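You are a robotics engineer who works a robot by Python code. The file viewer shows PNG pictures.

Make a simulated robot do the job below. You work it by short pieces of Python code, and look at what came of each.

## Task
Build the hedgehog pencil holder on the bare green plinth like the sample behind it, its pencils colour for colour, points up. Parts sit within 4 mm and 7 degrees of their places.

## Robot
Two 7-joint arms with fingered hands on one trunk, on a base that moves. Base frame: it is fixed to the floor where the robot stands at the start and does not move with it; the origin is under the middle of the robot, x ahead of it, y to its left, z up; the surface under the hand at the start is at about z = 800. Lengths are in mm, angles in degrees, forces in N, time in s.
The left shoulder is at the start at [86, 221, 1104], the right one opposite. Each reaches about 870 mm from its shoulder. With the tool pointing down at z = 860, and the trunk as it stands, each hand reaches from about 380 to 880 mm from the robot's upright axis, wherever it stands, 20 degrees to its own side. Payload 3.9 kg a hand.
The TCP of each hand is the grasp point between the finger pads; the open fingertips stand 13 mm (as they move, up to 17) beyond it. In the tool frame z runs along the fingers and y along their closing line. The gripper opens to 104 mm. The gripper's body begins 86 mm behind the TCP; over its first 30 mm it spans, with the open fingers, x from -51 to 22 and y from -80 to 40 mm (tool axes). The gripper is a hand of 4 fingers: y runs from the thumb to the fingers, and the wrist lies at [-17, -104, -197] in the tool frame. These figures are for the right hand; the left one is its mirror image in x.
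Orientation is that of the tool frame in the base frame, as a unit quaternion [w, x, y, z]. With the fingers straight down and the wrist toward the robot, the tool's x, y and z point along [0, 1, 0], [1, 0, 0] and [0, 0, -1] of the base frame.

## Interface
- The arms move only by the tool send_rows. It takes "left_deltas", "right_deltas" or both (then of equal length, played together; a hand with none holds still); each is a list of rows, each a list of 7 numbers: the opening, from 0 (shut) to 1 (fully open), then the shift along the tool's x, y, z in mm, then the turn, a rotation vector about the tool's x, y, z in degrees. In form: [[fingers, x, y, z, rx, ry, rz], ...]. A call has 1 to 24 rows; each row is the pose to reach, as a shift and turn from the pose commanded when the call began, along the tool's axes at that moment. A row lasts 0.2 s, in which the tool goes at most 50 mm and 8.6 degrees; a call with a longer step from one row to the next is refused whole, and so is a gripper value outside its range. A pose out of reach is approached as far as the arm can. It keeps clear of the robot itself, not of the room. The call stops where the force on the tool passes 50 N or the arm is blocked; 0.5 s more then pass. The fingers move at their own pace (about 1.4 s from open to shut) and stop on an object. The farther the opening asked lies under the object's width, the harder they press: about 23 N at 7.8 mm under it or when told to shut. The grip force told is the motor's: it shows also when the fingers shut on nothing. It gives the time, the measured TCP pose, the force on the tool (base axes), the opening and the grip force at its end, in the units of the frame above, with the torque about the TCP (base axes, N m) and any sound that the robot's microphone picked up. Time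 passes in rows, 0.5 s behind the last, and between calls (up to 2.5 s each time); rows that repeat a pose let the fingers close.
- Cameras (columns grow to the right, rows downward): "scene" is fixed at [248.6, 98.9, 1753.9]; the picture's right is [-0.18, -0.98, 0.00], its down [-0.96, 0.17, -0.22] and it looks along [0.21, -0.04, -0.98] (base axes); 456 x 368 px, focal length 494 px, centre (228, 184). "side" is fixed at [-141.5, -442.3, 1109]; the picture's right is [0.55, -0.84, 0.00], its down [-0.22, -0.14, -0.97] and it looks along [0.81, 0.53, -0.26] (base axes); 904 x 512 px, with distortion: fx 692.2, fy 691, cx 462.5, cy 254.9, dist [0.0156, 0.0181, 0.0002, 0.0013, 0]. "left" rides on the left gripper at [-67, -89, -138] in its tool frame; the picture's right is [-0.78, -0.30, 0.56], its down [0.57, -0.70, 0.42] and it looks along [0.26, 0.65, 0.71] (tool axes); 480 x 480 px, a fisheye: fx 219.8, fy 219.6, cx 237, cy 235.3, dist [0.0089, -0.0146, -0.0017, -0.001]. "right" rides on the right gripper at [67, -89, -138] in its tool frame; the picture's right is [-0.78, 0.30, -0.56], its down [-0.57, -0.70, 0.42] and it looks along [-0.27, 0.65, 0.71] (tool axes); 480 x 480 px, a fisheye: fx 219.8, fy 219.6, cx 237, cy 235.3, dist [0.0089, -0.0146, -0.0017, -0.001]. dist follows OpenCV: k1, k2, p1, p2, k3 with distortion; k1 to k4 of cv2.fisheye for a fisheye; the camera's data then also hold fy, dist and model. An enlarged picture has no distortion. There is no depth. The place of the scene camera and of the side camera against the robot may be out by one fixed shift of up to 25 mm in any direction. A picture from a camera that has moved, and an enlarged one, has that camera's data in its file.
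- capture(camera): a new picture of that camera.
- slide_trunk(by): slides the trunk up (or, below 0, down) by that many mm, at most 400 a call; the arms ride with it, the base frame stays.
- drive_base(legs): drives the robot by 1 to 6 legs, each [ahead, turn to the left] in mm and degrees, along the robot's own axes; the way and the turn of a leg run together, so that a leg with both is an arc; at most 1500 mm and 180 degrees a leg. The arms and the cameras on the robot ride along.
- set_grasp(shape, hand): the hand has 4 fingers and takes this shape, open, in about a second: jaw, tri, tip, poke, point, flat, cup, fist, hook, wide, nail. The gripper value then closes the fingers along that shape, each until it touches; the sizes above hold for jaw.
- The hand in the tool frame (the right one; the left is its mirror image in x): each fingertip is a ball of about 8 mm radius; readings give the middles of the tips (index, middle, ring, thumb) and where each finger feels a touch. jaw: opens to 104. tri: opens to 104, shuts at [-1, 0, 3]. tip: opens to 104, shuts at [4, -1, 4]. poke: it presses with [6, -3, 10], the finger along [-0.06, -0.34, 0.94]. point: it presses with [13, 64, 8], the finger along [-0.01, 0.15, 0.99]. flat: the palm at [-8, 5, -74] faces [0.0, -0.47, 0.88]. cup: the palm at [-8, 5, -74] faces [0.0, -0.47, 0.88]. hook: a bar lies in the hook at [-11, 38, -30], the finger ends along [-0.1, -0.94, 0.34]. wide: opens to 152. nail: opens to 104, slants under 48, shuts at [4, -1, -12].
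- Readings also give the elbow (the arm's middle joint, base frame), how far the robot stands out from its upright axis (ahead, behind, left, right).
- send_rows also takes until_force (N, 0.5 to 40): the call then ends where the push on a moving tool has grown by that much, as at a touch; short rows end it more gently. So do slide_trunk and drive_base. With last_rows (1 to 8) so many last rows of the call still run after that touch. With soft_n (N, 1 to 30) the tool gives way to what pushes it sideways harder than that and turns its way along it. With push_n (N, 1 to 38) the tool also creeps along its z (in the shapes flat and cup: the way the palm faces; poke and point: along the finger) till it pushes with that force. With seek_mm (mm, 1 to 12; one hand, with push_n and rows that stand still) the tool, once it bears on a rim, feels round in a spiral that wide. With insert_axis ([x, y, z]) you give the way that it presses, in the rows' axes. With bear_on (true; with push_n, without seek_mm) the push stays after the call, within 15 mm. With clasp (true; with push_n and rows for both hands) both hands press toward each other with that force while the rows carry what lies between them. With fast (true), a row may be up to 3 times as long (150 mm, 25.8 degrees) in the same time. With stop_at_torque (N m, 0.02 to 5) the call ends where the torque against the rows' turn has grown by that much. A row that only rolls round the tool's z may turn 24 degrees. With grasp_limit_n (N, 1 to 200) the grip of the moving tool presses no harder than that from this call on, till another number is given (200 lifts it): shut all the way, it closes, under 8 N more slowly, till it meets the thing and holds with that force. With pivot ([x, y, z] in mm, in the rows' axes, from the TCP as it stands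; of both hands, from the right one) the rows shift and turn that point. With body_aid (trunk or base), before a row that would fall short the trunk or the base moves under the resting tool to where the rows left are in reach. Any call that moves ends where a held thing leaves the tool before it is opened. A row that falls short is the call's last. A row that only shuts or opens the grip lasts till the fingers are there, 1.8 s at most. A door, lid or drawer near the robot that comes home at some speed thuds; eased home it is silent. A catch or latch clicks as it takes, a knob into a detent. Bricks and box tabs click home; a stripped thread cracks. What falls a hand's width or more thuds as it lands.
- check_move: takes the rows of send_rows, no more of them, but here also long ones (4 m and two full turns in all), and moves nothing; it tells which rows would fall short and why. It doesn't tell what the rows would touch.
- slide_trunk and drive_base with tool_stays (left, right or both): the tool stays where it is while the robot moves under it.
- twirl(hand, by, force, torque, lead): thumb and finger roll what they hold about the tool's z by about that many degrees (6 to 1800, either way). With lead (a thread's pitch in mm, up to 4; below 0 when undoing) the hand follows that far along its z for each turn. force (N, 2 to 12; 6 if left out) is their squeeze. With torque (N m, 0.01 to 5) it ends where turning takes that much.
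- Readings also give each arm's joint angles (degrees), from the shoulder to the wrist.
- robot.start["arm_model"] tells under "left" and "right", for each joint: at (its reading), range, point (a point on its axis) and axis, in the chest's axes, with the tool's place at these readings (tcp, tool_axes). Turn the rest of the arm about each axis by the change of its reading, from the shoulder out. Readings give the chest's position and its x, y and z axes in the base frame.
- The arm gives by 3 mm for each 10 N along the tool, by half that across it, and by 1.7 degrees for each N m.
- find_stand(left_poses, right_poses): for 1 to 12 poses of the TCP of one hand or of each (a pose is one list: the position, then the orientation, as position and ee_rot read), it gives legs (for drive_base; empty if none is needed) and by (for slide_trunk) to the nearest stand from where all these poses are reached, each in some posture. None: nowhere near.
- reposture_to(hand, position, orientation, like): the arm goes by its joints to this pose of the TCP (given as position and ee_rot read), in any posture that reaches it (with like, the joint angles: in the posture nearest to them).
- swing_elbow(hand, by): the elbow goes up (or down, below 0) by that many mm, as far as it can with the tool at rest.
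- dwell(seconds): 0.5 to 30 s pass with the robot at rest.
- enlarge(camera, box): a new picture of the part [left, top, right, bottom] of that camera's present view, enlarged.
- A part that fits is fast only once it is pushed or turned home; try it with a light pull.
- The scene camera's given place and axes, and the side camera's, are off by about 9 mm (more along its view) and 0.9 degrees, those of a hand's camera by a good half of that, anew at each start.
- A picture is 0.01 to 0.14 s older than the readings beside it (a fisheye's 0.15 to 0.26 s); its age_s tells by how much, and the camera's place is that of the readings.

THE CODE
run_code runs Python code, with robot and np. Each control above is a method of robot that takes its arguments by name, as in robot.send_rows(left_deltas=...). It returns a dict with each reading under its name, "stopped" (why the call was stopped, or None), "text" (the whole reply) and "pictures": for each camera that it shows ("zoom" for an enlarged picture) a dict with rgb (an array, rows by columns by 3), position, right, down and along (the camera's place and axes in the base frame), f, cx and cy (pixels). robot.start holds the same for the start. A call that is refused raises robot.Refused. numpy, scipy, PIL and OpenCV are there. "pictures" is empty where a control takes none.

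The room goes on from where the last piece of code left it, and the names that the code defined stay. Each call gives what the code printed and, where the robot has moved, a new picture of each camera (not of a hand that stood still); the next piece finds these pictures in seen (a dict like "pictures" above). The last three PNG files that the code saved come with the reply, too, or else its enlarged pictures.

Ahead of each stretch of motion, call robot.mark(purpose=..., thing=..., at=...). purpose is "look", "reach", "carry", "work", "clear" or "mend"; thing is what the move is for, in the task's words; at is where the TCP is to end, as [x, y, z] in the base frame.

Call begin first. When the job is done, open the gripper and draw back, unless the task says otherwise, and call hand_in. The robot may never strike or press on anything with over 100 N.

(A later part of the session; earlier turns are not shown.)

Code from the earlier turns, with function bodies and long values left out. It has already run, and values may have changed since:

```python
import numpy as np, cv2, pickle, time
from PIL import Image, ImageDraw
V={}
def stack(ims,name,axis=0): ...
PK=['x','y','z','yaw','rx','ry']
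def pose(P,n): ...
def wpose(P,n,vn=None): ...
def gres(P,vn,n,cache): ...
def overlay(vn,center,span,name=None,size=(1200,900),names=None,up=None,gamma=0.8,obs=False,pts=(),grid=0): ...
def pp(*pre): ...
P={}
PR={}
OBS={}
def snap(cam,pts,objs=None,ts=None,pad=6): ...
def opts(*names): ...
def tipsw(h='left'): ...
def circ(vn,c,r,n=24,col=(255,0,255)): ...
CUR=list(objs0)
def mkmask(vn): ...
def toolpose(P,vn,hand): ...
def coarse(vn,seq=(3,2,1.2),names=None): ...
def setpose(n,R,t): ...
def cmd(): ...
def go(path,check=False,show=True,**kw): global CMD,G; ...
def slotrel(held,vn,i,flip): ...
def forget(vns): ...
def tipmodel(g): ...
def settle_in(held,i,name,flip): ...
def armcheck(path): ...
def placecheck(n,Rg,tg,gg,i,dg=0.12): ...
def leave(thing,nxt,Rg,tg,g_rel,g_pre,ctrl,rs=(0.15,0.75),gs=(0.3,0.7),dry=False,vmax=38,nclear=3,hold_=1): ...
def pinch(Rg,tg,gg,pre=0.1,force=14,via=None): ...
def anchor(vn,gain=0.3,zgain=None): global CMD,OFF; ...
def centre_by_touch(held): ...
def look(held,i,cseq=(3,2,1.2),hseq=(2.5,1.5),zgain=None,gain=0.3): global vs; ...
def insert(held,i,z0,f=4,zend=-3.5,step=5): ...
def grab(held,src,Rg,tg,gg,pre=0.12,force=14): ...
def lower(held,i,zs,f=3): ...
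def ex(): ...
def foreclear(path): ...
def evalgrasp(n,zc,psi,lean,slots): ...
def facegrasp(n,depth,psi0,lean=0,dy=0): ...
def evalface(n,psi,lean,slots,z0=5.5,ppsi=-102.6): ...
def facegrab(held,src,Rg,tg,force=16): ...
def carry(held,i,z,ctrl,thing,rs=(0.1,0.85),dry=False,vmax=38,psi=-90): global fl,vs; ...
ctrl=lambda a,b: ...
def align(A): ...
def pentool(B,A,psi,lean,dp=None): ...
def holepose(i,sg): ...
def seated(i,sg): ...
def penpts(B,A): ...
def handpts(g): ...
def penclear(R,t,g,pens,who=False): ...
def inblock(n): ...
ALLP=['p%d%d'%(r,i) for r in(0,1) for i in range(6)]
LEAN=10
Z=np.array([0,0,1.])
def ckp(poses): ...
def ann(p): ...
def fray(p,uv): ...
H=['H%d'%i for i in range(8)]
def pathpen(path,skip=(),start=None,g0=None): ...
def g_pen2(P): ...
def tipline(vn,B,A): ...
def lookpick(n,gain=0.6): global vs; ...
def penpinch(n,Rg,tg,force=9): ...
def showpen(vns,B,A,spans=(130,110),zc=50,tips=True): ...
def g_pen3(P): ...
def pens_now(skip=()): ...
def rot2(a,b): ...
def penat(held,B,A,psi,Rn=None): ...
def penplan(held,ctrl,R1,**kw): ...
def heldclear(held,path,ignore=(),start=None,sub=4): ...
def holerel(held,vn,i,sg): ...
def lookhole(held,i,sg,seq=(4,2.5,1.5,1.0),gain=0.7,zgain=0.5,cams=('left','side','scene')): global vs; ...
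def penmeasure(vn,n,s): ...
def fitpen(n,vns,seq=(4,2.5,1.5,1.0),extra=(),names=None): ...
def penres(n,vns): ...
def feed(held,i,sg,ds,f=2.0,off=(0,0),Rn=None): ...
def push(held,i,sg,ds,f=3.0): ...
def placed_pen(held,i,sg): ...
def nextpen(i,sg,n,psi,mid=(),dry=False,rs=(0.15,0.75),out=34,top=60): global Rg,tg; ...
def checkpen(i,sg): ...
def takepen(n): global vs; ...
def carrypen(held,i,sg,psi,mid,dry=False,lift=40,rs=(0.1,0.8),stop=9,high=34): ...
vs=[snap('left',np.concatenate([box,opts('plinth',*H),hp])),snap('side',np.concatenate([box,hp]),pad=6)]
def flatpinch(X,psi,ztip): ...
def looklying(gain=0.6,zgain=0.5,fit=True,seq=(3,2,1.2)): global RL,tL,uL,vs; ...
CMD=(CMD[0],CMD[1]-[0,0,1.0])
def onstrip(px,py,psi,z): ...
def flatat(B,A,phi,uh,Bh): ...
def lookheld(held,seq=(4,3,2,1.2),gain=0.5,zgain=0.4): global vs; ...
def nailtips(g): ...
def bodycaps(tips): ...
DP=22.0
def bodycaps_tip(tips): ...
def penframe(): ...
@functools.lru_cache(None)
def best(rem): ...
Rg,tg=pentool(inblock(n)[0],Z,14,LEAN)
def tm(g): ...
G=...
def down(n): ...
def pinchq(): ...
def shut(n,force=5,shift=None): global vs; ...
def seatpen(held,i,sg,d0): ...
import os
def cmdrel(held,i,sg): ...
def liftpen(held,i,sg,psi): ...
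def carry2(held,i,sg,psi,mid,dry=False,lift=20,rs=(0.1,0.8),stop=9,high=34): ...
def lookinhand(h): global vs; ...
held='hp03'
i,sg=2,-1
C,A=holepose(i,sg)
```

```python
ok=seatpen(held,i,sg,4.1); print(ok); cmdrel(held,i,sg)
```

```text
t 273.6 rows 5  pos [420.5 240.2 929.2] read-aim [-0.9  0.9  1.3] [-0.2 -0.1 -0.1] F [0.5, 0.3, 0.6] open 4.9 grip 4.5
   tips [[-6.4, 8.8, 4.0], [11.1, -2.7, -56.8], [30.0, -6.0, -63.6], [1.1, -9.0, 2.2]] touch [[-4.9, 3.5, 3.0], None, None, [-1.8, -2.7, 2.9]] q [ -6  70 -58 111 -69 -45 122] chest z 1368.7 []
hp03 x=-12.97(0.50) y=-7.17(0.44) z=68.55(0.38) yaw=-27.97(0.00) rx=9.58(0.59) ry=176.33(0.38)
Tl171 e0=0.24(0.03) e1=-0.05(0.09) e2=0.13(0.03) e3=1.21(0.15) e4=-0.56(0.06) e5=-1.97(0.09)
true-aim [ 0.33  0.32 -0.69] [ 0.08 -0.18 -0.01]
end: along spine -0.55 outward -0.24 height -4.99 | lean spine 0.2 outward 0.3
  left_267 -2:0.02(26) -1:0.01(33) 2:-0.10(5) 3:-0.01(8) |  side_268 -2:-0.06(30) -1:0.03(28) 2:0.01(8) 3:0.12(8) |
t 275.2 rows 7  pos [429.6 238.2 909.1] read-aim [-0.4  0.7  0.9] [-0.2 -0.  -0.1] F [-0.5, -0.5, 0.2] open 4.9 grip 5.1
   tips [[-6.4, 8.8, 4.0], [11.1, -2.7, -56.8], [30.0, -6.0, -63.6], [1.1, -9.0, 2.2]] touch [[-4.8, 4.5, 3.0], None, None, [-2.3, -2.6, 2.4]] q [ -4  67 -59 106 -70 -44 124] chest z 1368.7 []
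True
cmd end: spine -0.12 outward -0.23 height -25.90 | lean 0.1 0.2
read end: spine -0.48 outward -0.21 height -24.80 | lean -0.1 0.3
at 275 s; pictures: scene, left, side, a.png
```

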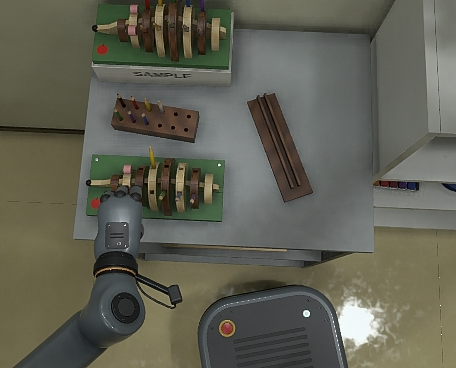

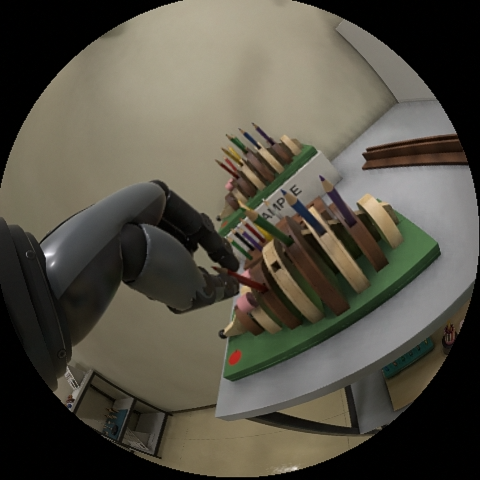

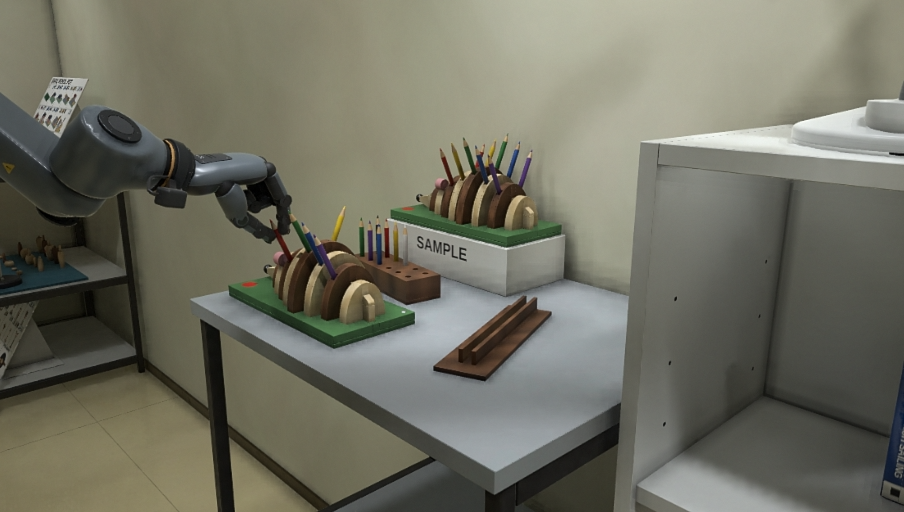

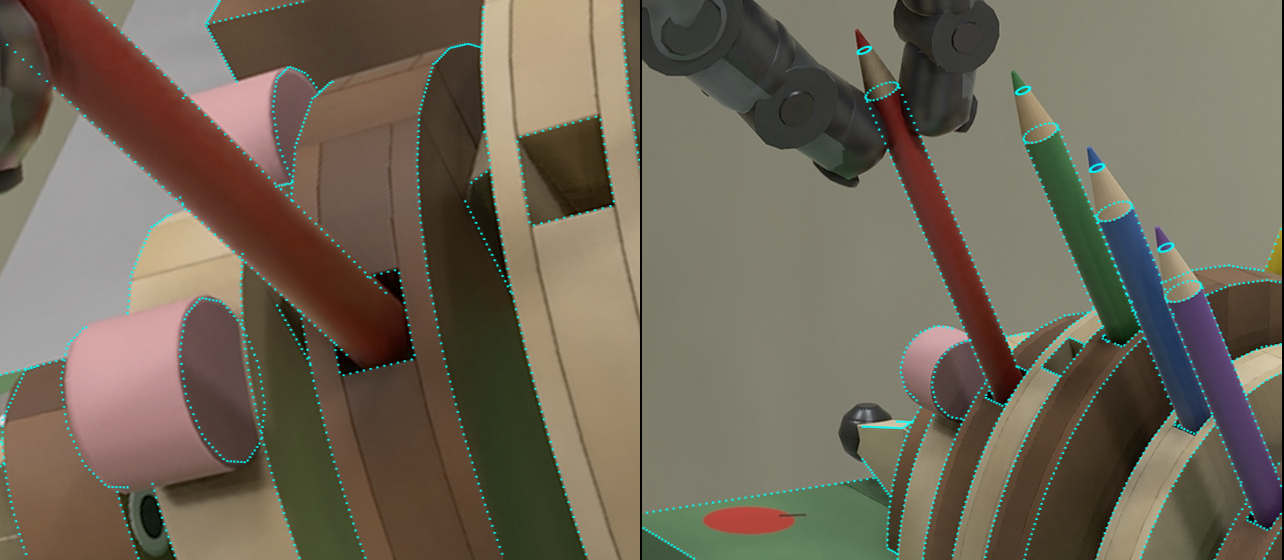

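```python
print(placed_pen(held,i,sg))
nextpen(2,-1,'p12',5,mid=[[480,228,995]],dry=True,out=48)
```

```text
Q2n
hand to pencils (32.1, 'index', 0)
hand to pencils (5.5, 'thumbtip', 12)
clearance: indextip-H3 24.1 (row 0), thumbtip-block 41.8 (row 15), index-splinth 45.9 (row 15), indexbase-x_p2n 46.5 (row 12), index-H4 50.4 (row 0), palm-x_p3n 58.3 (row 12)
rows 17 every row is in reach

[[430, 237, 908], [426, 238, 916], [420, 240, 932], [416, 240, 946], [432, 237, 970], [461, 231, 980], [486, 226, 982], [509, 221, 981], [531, 215, 978], [555, 209, 972], [585, 202, 960], [609, 196, 939], [614, 195, 916], [615, 195, 904], [615, 195, 895], [615, 195, 890], [615, 195, 890]]
at 275 s; pictures: scene, side
```

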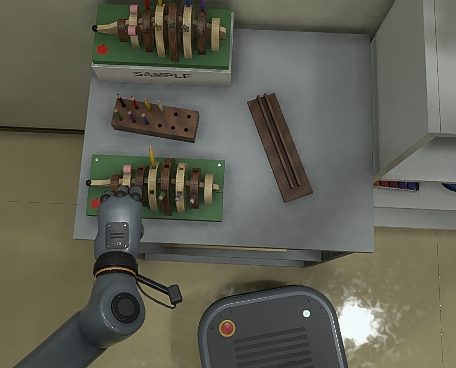

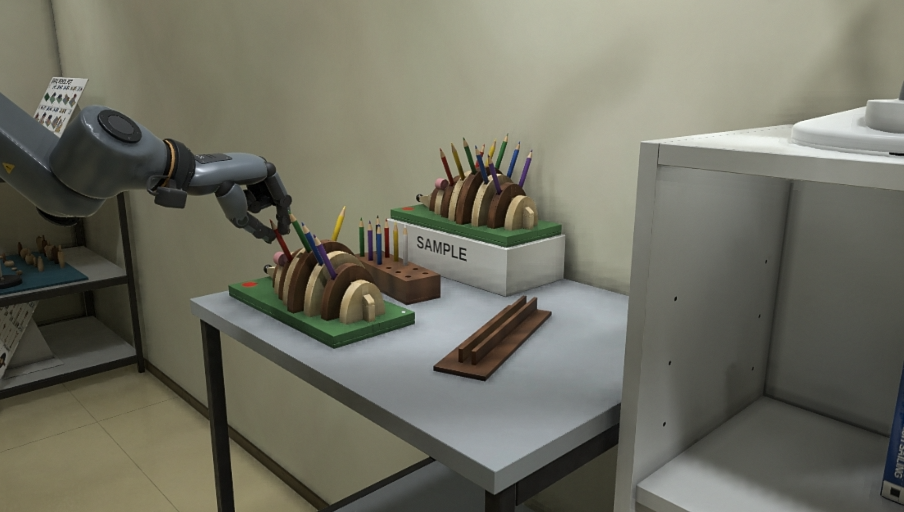

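```python
for n in('p12','p02'):
    for psi in(-60,-45,-30,-15,0,5,15,25,35):
        R_,t_=pentool(inblock(n)[0],Z,psi,LEAN); print(n,psi,end=' '); pathpen([(R_,t_+[0,0,z],0.13) for z in(12,0,-2)],(n,),start=(R_,t_+[0,0,30]),g0=0.13)
```

```text
p12 -60 hand to pencils (-3.7, 'thumb', 2)
p12 -45 hand to pencils (-10.4, 'thumb', 2)
p12 -30 hand to pencils (-9.6, 'thumb', 2)
p12 -15 hand to pencils (-3.0, 'thumb', 2)
p12 0 hand to pencils (3.6, 'thumb', 2)
p12 5 hand to pencils (5.1, 'thumbtip', 2)
p12 15 hand to pencils (2.2, 'thumb', 2)
p12 25 hand to pencils (-2.1, 'thumb', 2)
p12 35 hand to pencils (-6.4, 'thumb', 2)
p02 -60 hand to pencils (0.0, 'index', 2)
p02 -45 hand to pencils (-2.6, 'index', 2)
p02 -30 hand to pencils (-7.7, 'index', 2)
p02 -15 hand to pencils (-7.1, 'index', 2)
p02 0 hand to pencils (-1.2, 'index', 2)
p02 5 hand to pencils (0.8, 'index', 2)
p02 15 hand to pencils (0.5, 'index', 2)
p02 25 hand to pencils (0.2, 'index', 2)
p02 35 hand to pencils (0.5, 'index', 2)
at 275 s; pictures: none, as the robot has not moved
```

```python
nextpen(2,-1,'p12',5,mid=[[480,228,992]],out=48)
```

```text
hand to pencils (32.1, 'index', 0)
hand to pencils (5.5, 'thumbtip', 12)
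clearance: indextip-H3 24.1 (row 0), thumbtip-block 41.8 (row 15), index-splinth 45.9 (row 15), indexbase-x_p2n 46.5 (row 12), index-H4 50.4 (row 0), palm-x_p3n 58.3 (row 12)
rows 17 every row is in reach

t 279.9 rows 14  pos [614.1 195.1 889.2] read-aim [-0.6  0.1 -0.9] [0.  0.1 0.1] F [-0.2, -0.5, 0.2] open 15.6 grip 0.1
   tips [[-8.2, 13.1, 4.0], [10.7, -3.5, -45.5], [29.4, -7.5, -54.2], [-0.1, -15.0, 3.6]] touch None q [ 31  31 -60  79  -2 -74  87] chest z 1368.4 []
Tl172 e0=-0.02(0.04) e1=0.08(0.07) e2=-0.06(0.03) e3=0.16(0.07) e4=-0.34(0.06) e5=2.43(0.17)
true-aim [-0.43 -0.2   1.54] [-0.    0.16  0.09]
pinch middle - pencil axis: across 0.26 along -0.68 | below tip 8.8 | tip gap 29.2
end: along spine 0.04 outward 0.30 height -27.41 | lean spine 0.2 outward 0.2
  side_271 -2:0.01(25) -1:0.03(24) 2:-0.04(8) 3:0.04(8) |
at 280 s; pictures: scene, left, side, a.png, b.png
```

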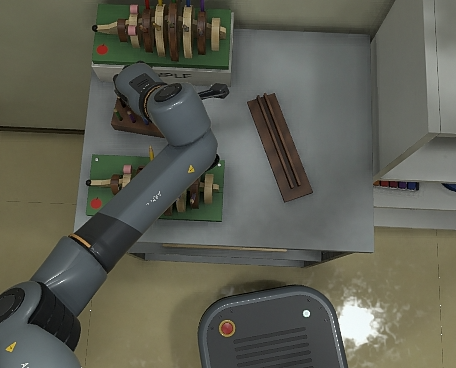

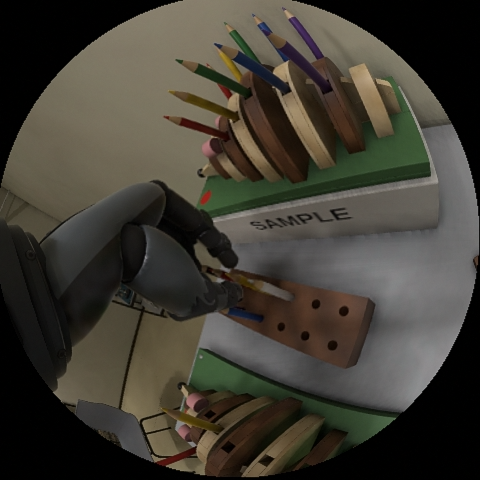

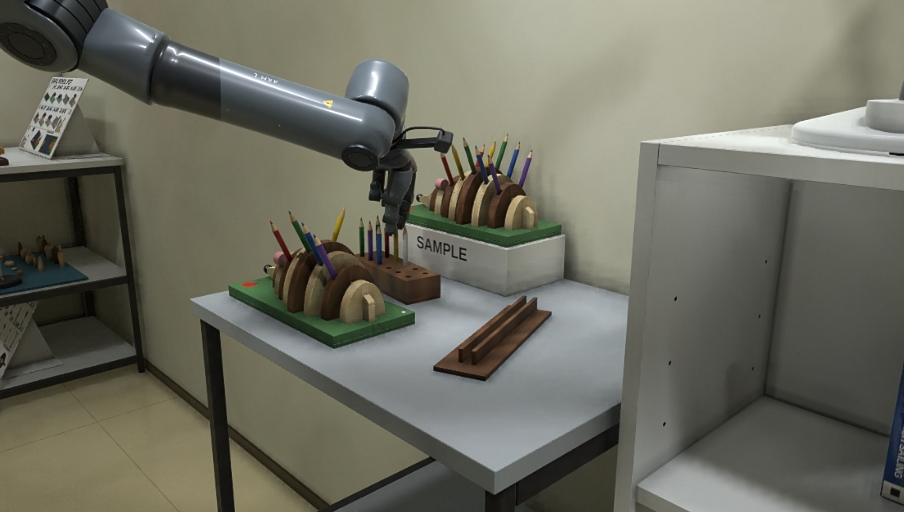

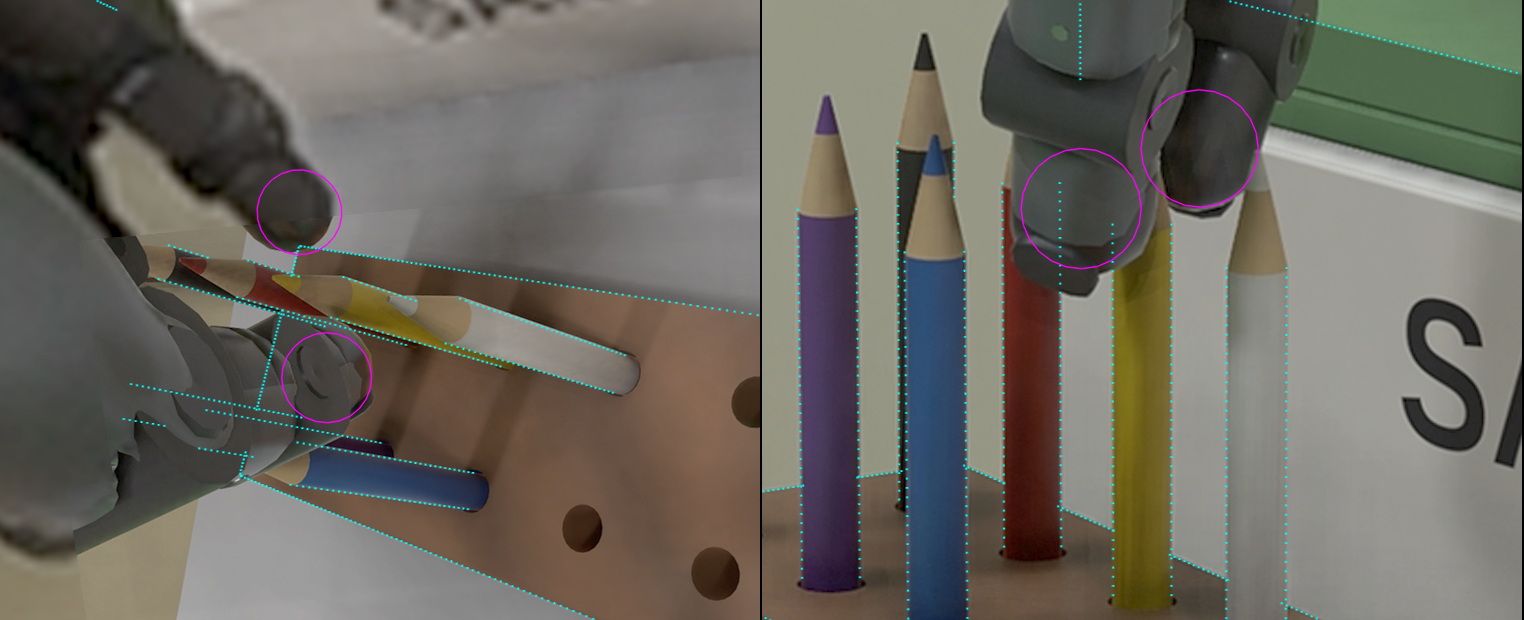

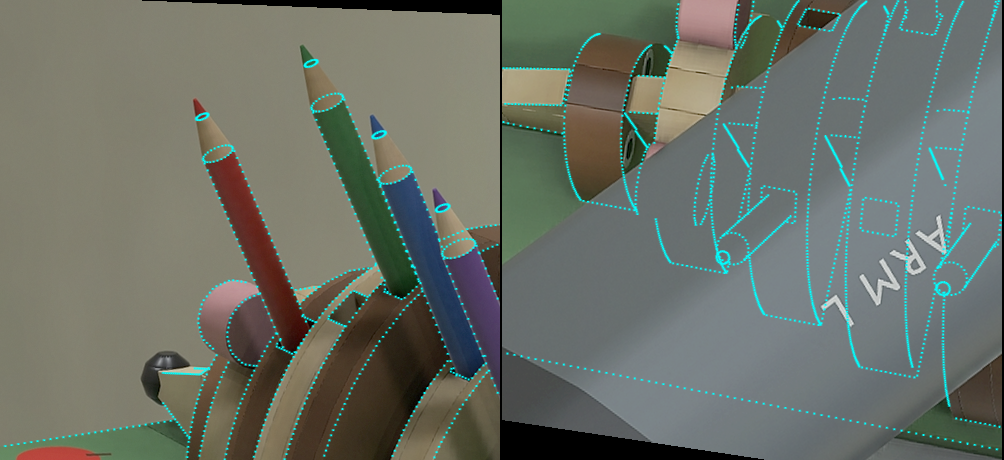

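```python
down('p12')
```

```text
t 280.9 rows 5  pos [612.9 193.6 878.3] read-aim [-1.8 -1.4  0.2] [-0.1 -0.1  0.1] F [-0.15, 0.14, -0.07] open 15.6 grip 0.0
   tips [[-8.2, 13.1, 4.0], [10.7, -3.5, -45.5], [29.4, -7.5, -54.2], [-0.1, -15.0, 3.6]] touch None q [ 31  30 -60  77  -2 -72  88] chest z 1368.4 []
Tl173 e0=0.07(0.04) e1=0.21(0.06) e2=-0.04(0.03) e3=0.61(0.05) e4=1.84(0.06) e5=-1.69(0.14)
true-aim [-1.18  0.48 -1.47] [-0.02  0.1   0.03]
pinch middle - pencil axis: across -0.56 along -1.29 | below tip 23.8 | tip gap 29.2
pencil in tool [-4.79  0.33  2.01] wanted [-4.1  -0.7   3.49]
at 281 s; pictures: scene, left, side, a.png
```

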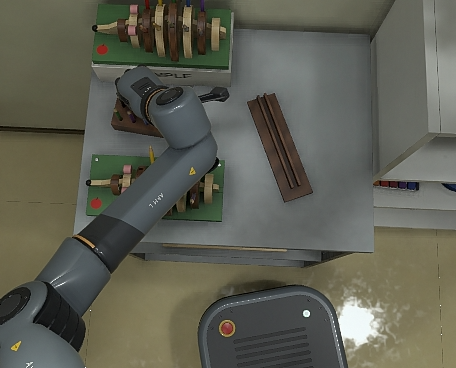

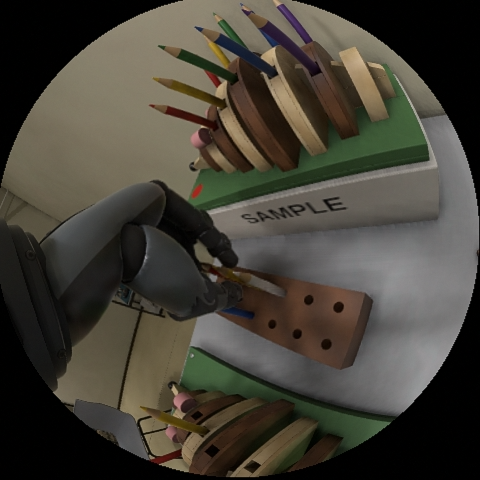

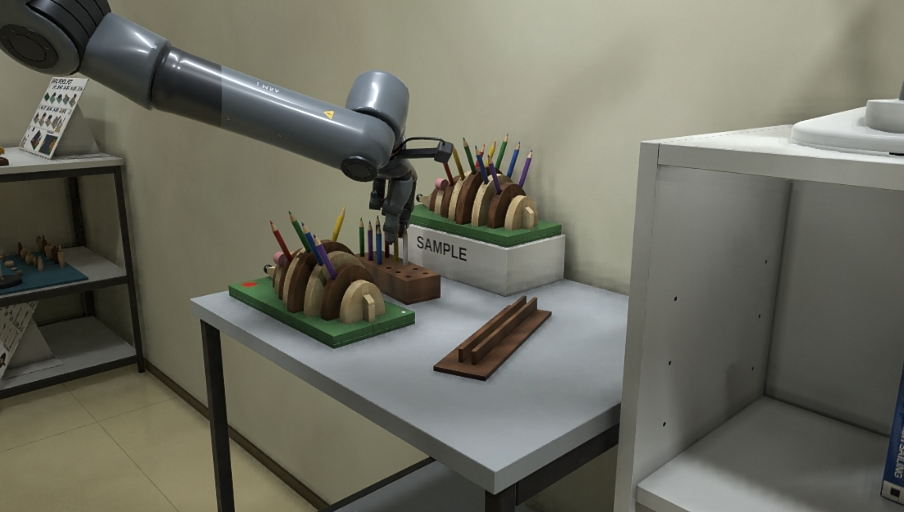

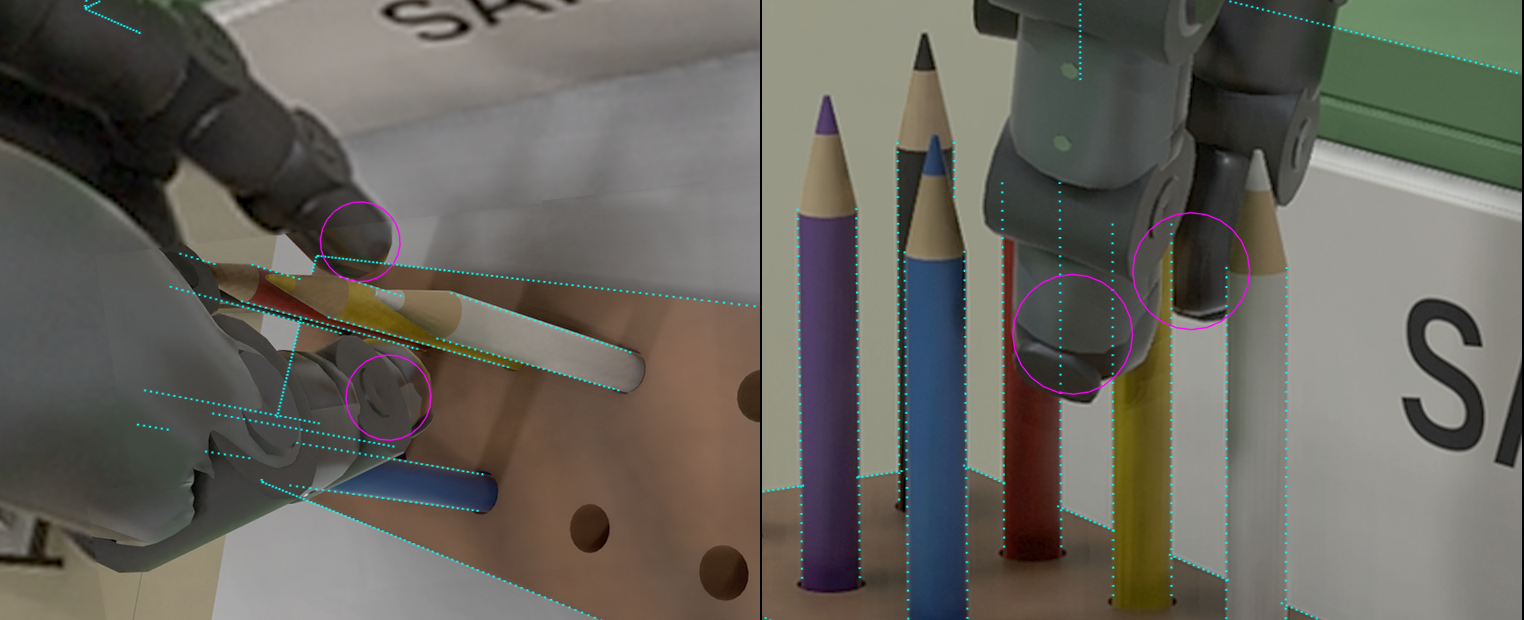

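```python
print(CUR)
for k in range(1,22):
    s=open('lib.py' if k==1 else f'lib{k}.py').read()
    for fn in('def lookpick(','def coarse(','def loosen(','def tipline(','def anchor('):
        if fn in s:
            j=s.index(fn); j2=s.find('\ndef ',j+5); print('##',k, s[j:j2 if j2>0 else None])
```

```text
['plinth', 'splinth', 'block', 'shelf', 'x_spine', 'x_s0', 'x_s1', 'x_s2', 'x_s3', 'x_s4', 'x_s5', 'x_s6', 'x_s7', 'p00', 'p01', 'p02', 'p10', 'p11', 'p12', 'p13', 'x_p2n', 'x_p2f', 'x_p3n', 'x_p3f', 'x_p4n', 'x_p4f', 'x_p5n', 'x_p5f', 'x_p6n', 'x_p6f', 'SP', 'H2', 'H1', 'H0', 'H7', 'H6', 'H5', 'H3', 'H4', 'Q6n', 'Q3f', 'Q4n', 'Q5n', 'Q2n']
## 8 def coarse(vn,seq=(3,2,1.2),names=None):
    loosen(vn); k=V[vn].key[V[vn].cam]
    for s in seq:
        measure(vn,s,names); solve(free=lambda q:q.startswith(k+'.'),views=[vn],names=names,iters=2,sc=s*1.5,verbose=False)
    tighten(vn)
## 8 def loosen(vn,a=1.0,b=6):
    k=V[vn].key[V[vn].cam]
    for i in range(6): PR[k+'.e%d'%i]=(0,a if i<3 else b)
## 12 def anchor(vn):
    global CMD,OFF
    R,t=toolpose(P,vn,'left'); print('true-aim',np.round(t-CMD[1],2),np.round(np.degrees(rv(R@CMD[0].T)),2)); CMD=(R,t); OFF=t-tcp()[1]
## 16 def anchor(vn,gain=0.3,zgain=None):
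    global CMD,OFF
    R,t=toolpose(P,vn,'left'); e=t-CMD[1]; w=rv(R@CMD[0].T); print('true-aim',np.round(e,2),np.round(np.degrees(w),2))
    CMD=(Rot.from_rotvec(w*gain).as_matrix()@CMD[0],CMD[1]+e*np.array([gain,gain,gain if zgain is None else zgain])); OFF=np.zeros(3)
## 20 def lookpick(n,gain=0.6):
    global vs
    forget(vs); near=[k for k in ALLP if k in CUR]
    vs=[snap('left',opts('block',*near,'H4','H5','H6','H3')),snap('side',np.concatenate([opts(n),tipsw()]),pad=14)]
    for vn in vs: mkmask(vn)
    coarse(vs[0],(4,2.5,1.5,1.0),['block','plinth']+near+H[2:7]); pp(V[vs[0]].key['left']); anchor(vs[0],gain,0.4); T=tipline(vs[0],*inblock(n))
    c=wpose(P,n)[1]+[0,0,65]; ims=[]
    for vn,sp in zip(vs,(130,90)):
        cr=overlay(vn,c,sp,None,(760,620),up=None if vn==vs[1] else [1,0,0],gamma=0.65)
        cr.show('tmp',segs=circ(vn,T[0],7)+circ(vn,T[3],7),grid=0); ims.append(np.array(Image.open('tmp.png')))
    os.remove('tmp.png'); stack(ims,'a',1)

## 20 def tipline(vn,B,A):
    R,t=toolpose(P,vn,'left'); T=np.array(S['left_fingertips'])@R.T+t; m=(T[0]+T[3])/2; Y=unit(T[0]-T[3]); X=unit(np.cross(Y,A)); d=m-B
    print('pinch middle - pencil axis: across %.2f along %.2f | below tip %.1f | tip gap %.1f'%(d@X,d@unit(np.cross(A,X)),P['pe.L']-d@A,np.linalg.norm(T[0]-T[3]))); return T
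at 281 s; pictures: none, as the robot has not moved
```

```python
src='''
SAMP=['splinth','x_spine']+['x_s%d'%j for j in range(8)]
def lookpick(n,gain=0.6):
    global vs
    forget(vs); near=[k for k in ALLP if k in CUR]
    vs=[snap('left',opts('block','plinth',*near,*H[1:7],*SAMP)),snap('side',np.concatenate([opts(n),tipsw()]),pad=14)]
    for vn in vs: mkmask(vn)
    coarse(vs[0],(4,2.5,1.5,1.0),['block','plinth']+near+H[1:7]+SAMP); pp(V[vs[0]].key['left']); anchor(vs[0],gain,0.4 if gain else 0); T=tipline(vs[0],*inblock(n))
    c=wpose(P,n)[1]+[0,0,65]; ims=[]
    for vn,sp in zip(vs,(130,90)):
        cr=overlay(vn,c,sp,None,(760,620),up=None if vn==vs[1] else [1,0,0],gamma=0.65)
        cr.show('tmp',segs=circ(vn,T[0],7)+circ(vn,T[3],7),grid=0); ims.append(np.array(Image.open('tmp.png')))
    os.remove('tmp.png'); stack(ims,'a',1)
    R,t=toolpose(P,vs[0],'left'); B,A=inblock(n); q=R.T@(B+A*(P['pe.L']-DP)-t); print('pencil in tool',np.round(q,2),'wanted',np.round(penframe()[0],2))
def down(n):
    r=go([(Rg,tg+[0,0,z],G) for z in(7.5,2.5,0,0,0)]); lookpick(n,0.0)
'''
open('lib37.py','w').write(src); exec(src)
lookpick('p12',0.0)
for nm in OBS[vs[0]]:
    r_=gres(P,vs[0],nm,{}); print(nm,len(r_),np.round(np.sqrt(np.mean(r_**2)),2),end=' | ')
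```

```text
Tl173 e0=0.09(0.02) e1=0.24(0.02) e2=-0.02(0.01) e3=0.66(0.02) e4=1.81(0.02) e5=-1.68(0.04)
true-aim [-1.14  0.45 -0.88] [-0.    0.14  0.05]
pinch middle - pencil axis: across -0.53 along -1.26 | below tip 23.8 | tip gap 29.2
pencil in tool [-4.75  0.31  2.01] wanted [-4.1  -0.7   3.49]
block 140 0.05 | plinth 99 0.1 | p02 11 0.13 | p10 9 0.08 | p11 11 0.17 | p12 13 0.29 | p13 22 0.23 | H1 62 0.27 | H2 73 0.23 | H3 86 0.15 | H4 98 0.18 | H5 94 0.14 | H6 49 0.29 | splinth 101 0.19 | x_spine 85 0.21 | x_s0 13 0.04 | x_s1 56 0.21 | x_s2 65 0.14 | x_s3 79 0.09 | x_s4 97 0.07 | x_s5 105 0.17 | x_s6 97 0.13 | x_s7 74 0.25 |
at 281 s; pictures: a.png
```

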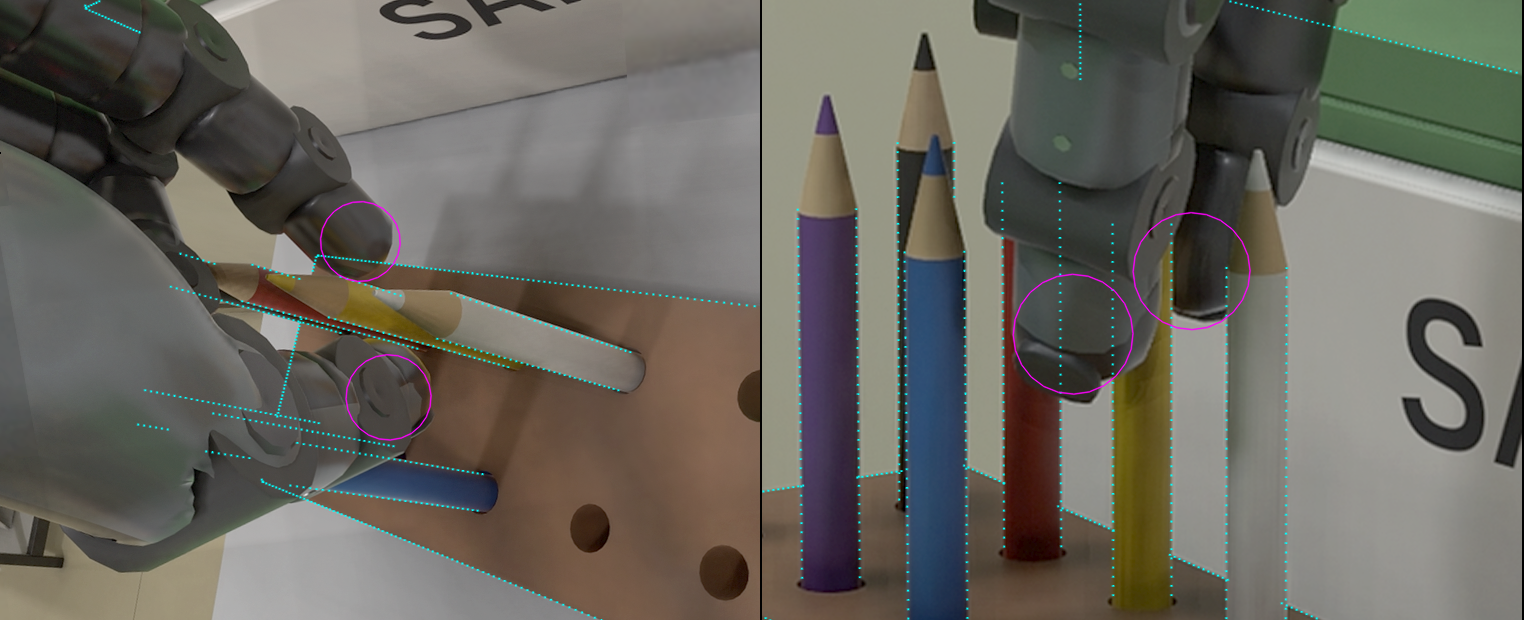

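```python
shut('p12'); held='hp12'; i,sg=3,-1
C,A=holepose(i,sg); carrypen(held,i,sg,-25,[[-2,0,112],[560,212,935],[490,216,940],C+A*58+[8,0,0]],dry=True)
```

```text
t 282.6 rows 3  pos [613.2 193.8 878.5] read-aim [-1.5 -1.2  1. ] [-0.1 -0.1  0.1] F [0.2, -0.04, -0.06] open 5.0 grip 5.1
   tips [[-7.5, 9.0, 4.3], [10.8, -2.6, -53.5], [29.7, -7.5, -60.9], [0.8, -9.8, 2.3]] touch [[-4.6, 2.7, 4.0], None, None, [-0.6, -4.2, 1.8]] q [ 31  30 -60  77  -2 -72  88] chest z 1368.4 []
touch angles toward +x: index 1 thumb 10 mean 5 | gap 20.6
true-aim [-0.64 -0.12 -0.75] [-0.01  0.05  0.03]
  left_277 -2:-1.09(12) 2:-0.06(8) 3:-0.04(7) |  side_278 -2:0.23(14) -1:0.27(17) |
pencil in tool [-2.95  2.27  3.5 ]
lean [1.2 1.6]
pencil to: H3 8.3 (row 12), block 14.2 (row 0), p02 14.2 (row 2), p11 18.0 (row 0), Q2n 18.1 (row 9)
hand to pencils (5.3, 'thumb', 0)
hand to pencils (9.4, 'index', 1)
clearance: indextip-H4 25.3 (row 19), thumbtip-block 31.6 (row 0), indexbase-splinth 44.4 (row 0), indexbase-x_p2n 46.5 (row 2), indexbase-x_p3n 53.0 (row 4), indexbase-x_s3 59.1 (row 0)
rows 18 every row is in reach

[[617, 192, 813], [617, 192, 826], [617, 192, 847], [616, 192, 860], [612, 193, 886], [599, 197, 913], [576, 204, 928], [548, 210, 934], [519, 214, 937], [489, 214, 938], [460, 213, 936], [433, 210, 925], [431, 208, 905], [435, 207, 896], [437, 207, 891], [438, 206, 888], [438, 206, 888], [438, 206, 888]]
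at 283 s; pictures: scene, left, side, a.png
```

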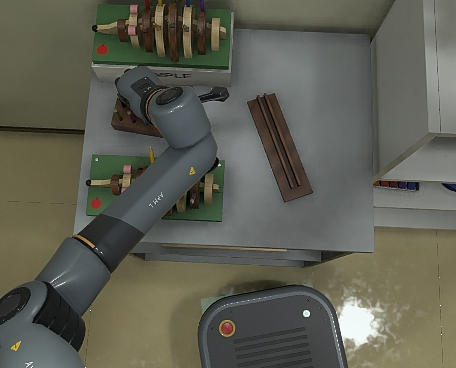

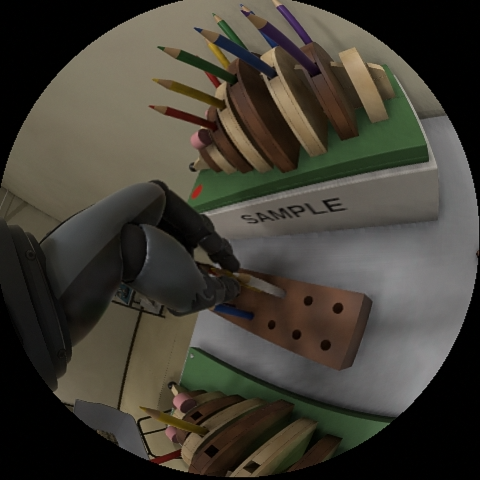

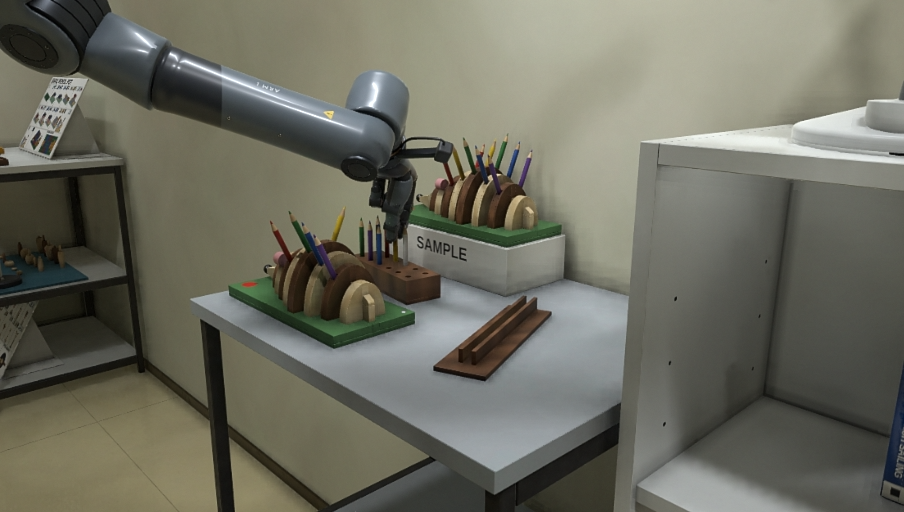

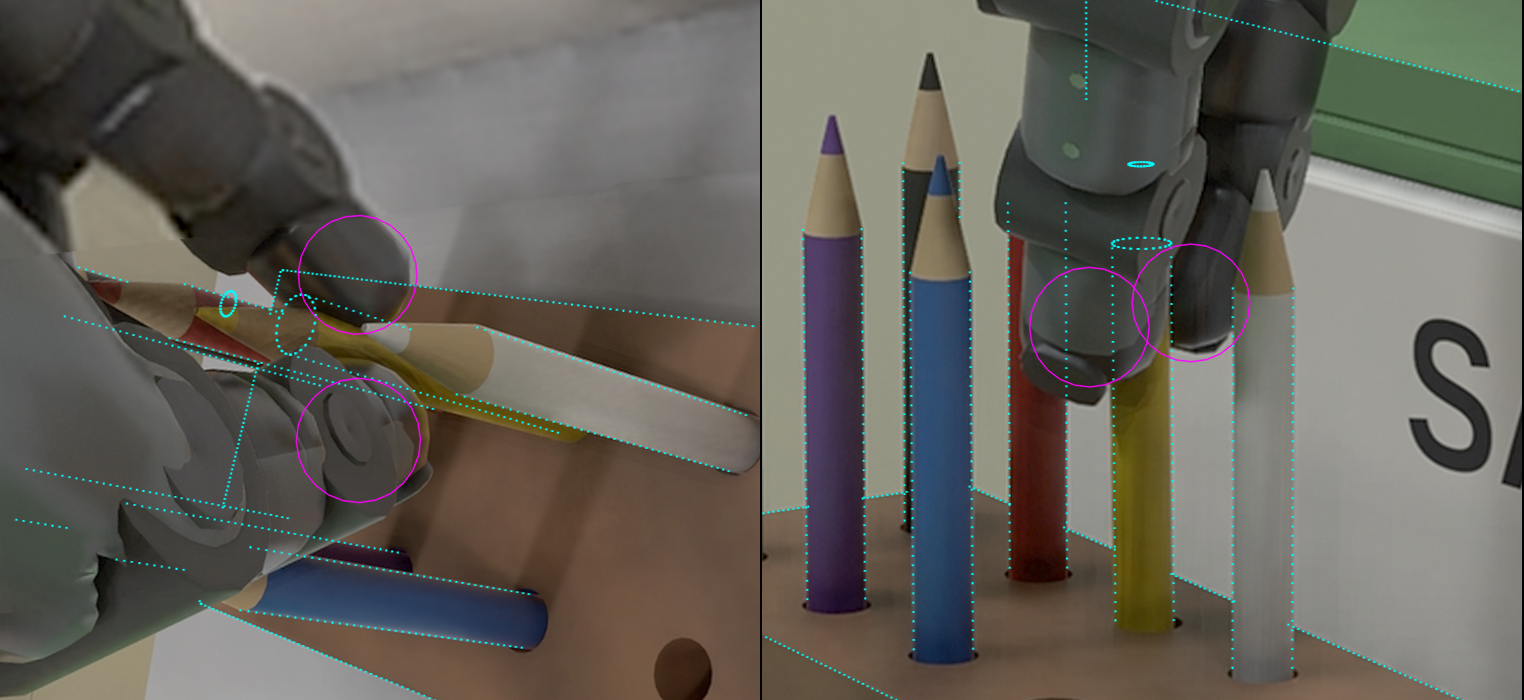

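```python
R0,t0=toolpose(P,vs[0],'left'); R,t=wpose(P,'p12'); setpose(held,R0.T@R,R0.T@(t+[0,0,0.2]-t0)); Rh,th=pose(P,held); print(np.round(th+Rh[:,2]*((3.5-th[2])/Rh[2,2]),2),(3.5-th[2])/Rh[2,2])
for k,s in zip(PK,(3,3,1.0,0,4,4)): PR[held+'.'+k]=(P[held+'.'+k],s)
e=carrypen(held,i,sg,-25,[[-2,0,112],[560,212,935],[490,216,940],C+A*58+[8,0,0]],stop=8); cmdrel(held,i,sg)
```

```text
[-4.22 -0.04  3.5 ] 66.51427645930663
pencil to: H3 7.3 (row 12), block 14.3 (row 0), p02 14.3 (row 2), Q2n 18.1 (row 9), p11 19.0 (row 0)
hand to pencils (5.3, 'thumb', 0)
hand to pencils (10.8, 'thumbtip', 1)
clearance: indextip-H4 25.7 (row 19), thumbtip-block 31.6 (row 0), indexbase-splinth 44.4 (row 0), indexbase-x_p2n 46.5 (row 2), indexbase-x_p3n 52.9 (row 4), indexbase-x_s3 59.1 (row 0)
rows 18 every row is in reach

t 286.3 rows 18  pos [407.3 215.6 951.7] read-aim [-2.5 -0.4  0.4] [-0.   0.1  0.1] F [0.38, -0.18, -0.08] open 5.7 grip 2.8
   tips [[-7.5, 9.0, 4.3], [11.1, -3.1, -52.1], [30.6, -5.9, -60.9], [-0.8, -11.3, 3.1]] touch [[-4.6, 2.8, 3.8], None, None, [-1.8, -3.8, 2.4]] q [ -8  67 -59 119 -59 -55 113] chest z 1369.4 []
hp12 x=-13.36(0.33) y=-6.32(0.34) z=68.73(0.40) yaw=46.60(0.00) rx=-2.79(0.36) ry=170.42(0.43)
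Tl176 e0=0.15(0.03) e1=-0.19(0.08) e2=0.07(0.03) e3=1.87(0.16) e4=-0.24(0.07) e5=0.38(0.10)
true-aim [-0.66 -0.66  0.73] [ 0.11 -0.13  0.13]
end: along spine 0.13 outward -0.98 height 9.19 | lean spine 0.2 outward 1.5
  left_279 -2:-0.23(24) -1:-0.21(32) 0:0.27(7) 2:0.33(4) 3:0.48(7) |  side_280 -2:0.15(33) -1:0.40(29) 1:0.02(7) 2:-0.41(7) 3:-0.29(7) |  scene_281  |
cmd end: spine -0.04 outward -0.93 height 8.79 | lean 0.1 1.5
read end: spine 0.54 outward 1.07 height 9.61 | lean -0.0 1.4
at 286 s; pictures: scene, left, side, a.png
```

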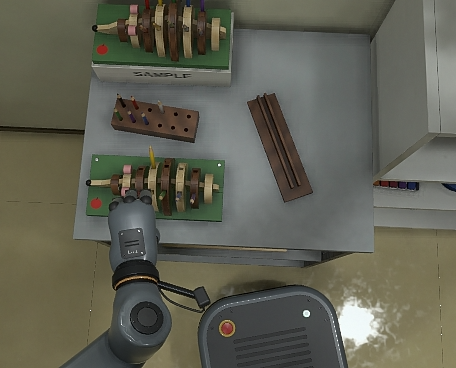

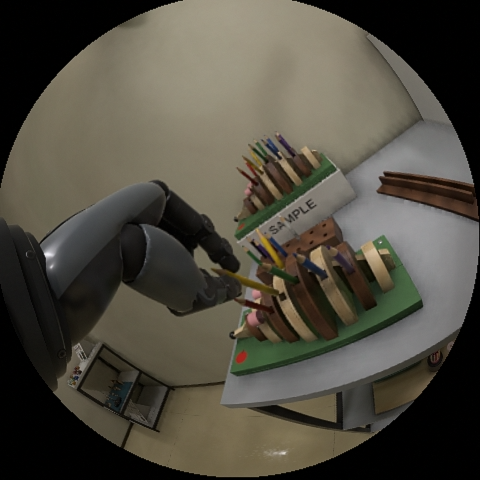

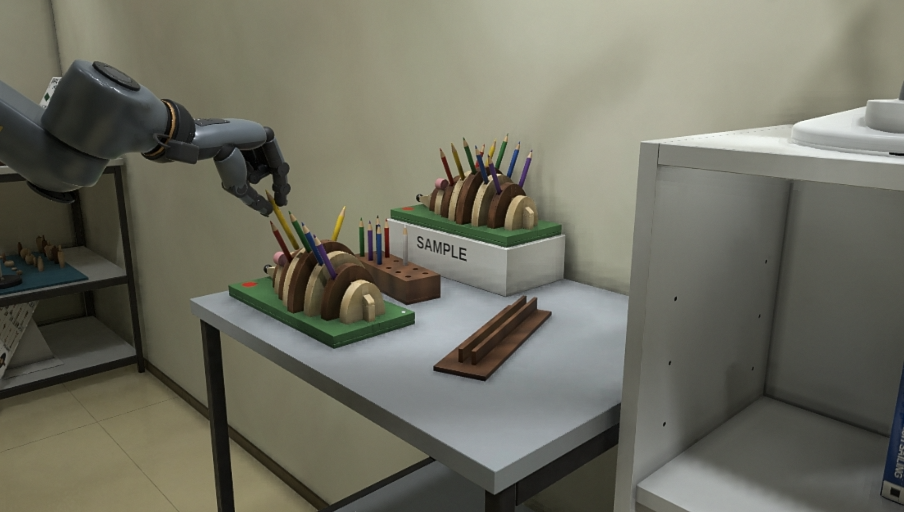

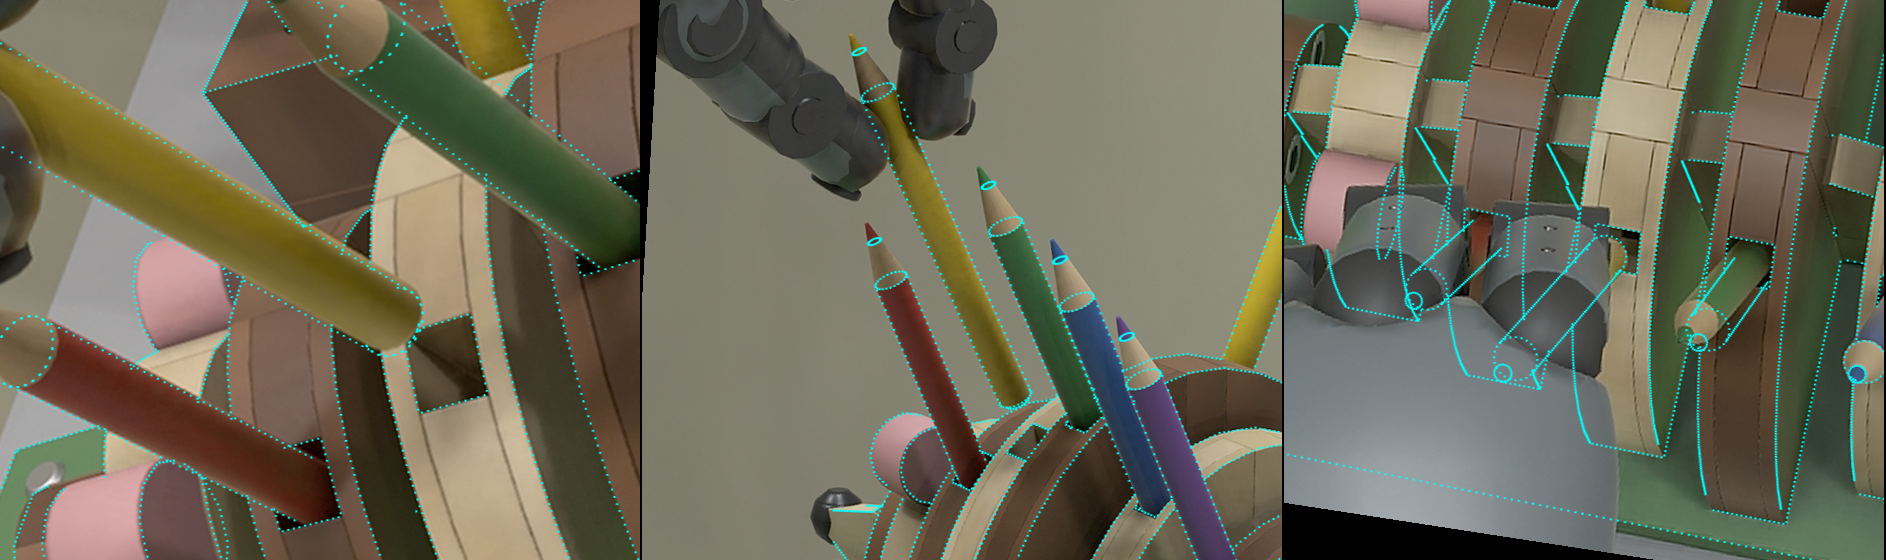

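```python
for q in('Q4n','Q2n'):
    B,A_=seated(int(q[1]),-1); 
    fitpen(q,vs,(5,3,2,1.2)); holerel(q,None,int(q[1]),-1); penres(q,vs)
fitpen(held,vs,(1.5,1.0,0.8)); penres(held,vs); holerel(held,vs[0],i,sg); cmdrel(held,i,sg)
pe=[penat(held,C+A*d,A,0,Rn=CMD[0])+(G,) for d in(-10,-29)]; pathpen(pe); pathpen([pe[-1][:2]+(0.13,)],start=pe[-1][:2],g0=0.13)
```

```text
end: along spine 0.04 outward 1.12 height -30.27 | lean spine -0.7 outward -0.1
  left_279 -2:-0.12(22) -1:-0.11(20) 2:-0.10(7) 3:-0.07(7) |  side_280 -2:-0.22(22) -1:-0.04(23) 2:-0.08(8) 3:0.02(8) |  scene_281 -2:-0.07(20) -1:-0.41(23) 2:0.15(7) 3:0.34(7) |
end: along spine 0.07 outward 0.19 height -27.03 | lean spine 0.8 outward 0.5
  left_279 -2:-0.01(26) -1:-0.04(25) 2:-0.04(7) |  side_280 -2:0.02(25) -1:0.09(24) 2:-0.02(8) 3:0.08(8) |
  left_279 -2:-0.23(24) -1:-0.22(33) 0:0.27(7) 2:0.35(4) 3:0.50(7) |  side_280 -2:0.15(32) -1:0.39(29) 1:0.02(7) 2:-0.41(7) 3:-0.29(7) |  scene_281  |
end: along spine 0.13 outward -0.99 height 9.19 | lean spine 0.2 outward 1.6
cmd end: spine -0.04 outward -0.94 height 8.79 | lean 0.1 1.5
read end: spine 0.54 outward 1.06 height 9.61 | lean -0.0 1.4
hand to pencils (10.2, 'index', 1)
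hand to pencils (13.2, 'thumbtip', 0)
at 286 s; pictures: none, as the robot has not moved
```

```python
r=feed(held,i,sg,[7,4.5,3.5,3.5,3.5],f=2.5)
e=lookhole(held,i,sg,(2.5,1.5,1.0),gain=0.5,cams=('left','side')); penres(held,vs); cmdrel(held,i,sg)
```

```text
t 287.5 rows 5  pos [411.3 214.7 947.5] read-aim [-1.  -0.3  0.2] [-0.1 -0.1  0.1] F [0.4, -0.32, -0.23] open 5.7 grip 3.0
   tips [[-7.5, 9.0, 4.3], [11.1, -3.1, -52.1], [30.6, -5.9, -60.9], [-0.8, -11.3, 3.1]] touch [[-3.5, 3.3, 3.0], None, None, [-1.9, -4.0, 3.3]] q [ -7  66 -59 119 -57 -54 111] chest z 1369.4 []
hp12 x=-13.30(0.30) y=-5.98(0.29) z=68.59(0.38) yaw=46.60(0.00) rx=-2.85(0.33) ry=170.39(0.37)
Tl178 e0=0.11(0.03) e1=-0.05(0.08) e2=-0.02(0.03) e3=0.66(0.16) e4=0.52(0.07) e5=-0.18(0.09)
true-aim [-0.37  0.21  0.02] [ 0.   -0.17  0.11]
end: along spine -0.37 outward -0.17 height 3.82 | lean spine -0.1 outward 0.1
  left_282 -2:-0.02(23) -1:-0.09(34) 0:-0.02(7) 2:0.08(4) 3:0.19(7) |  side_283 -2:-0.02(29) -1:0.20(31) 1:0.20(7) 2:-0.29(7) 3:-0.13(7) |
cmd end: spine -0.26 outward -0.25 height 3.73 | lean -0.1 -0.0
read end: spine 0.41 outward 0.27 height 4.21 | lean -0.2 0.1
at 288 s; pictures: scene, left, side, a.png
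```

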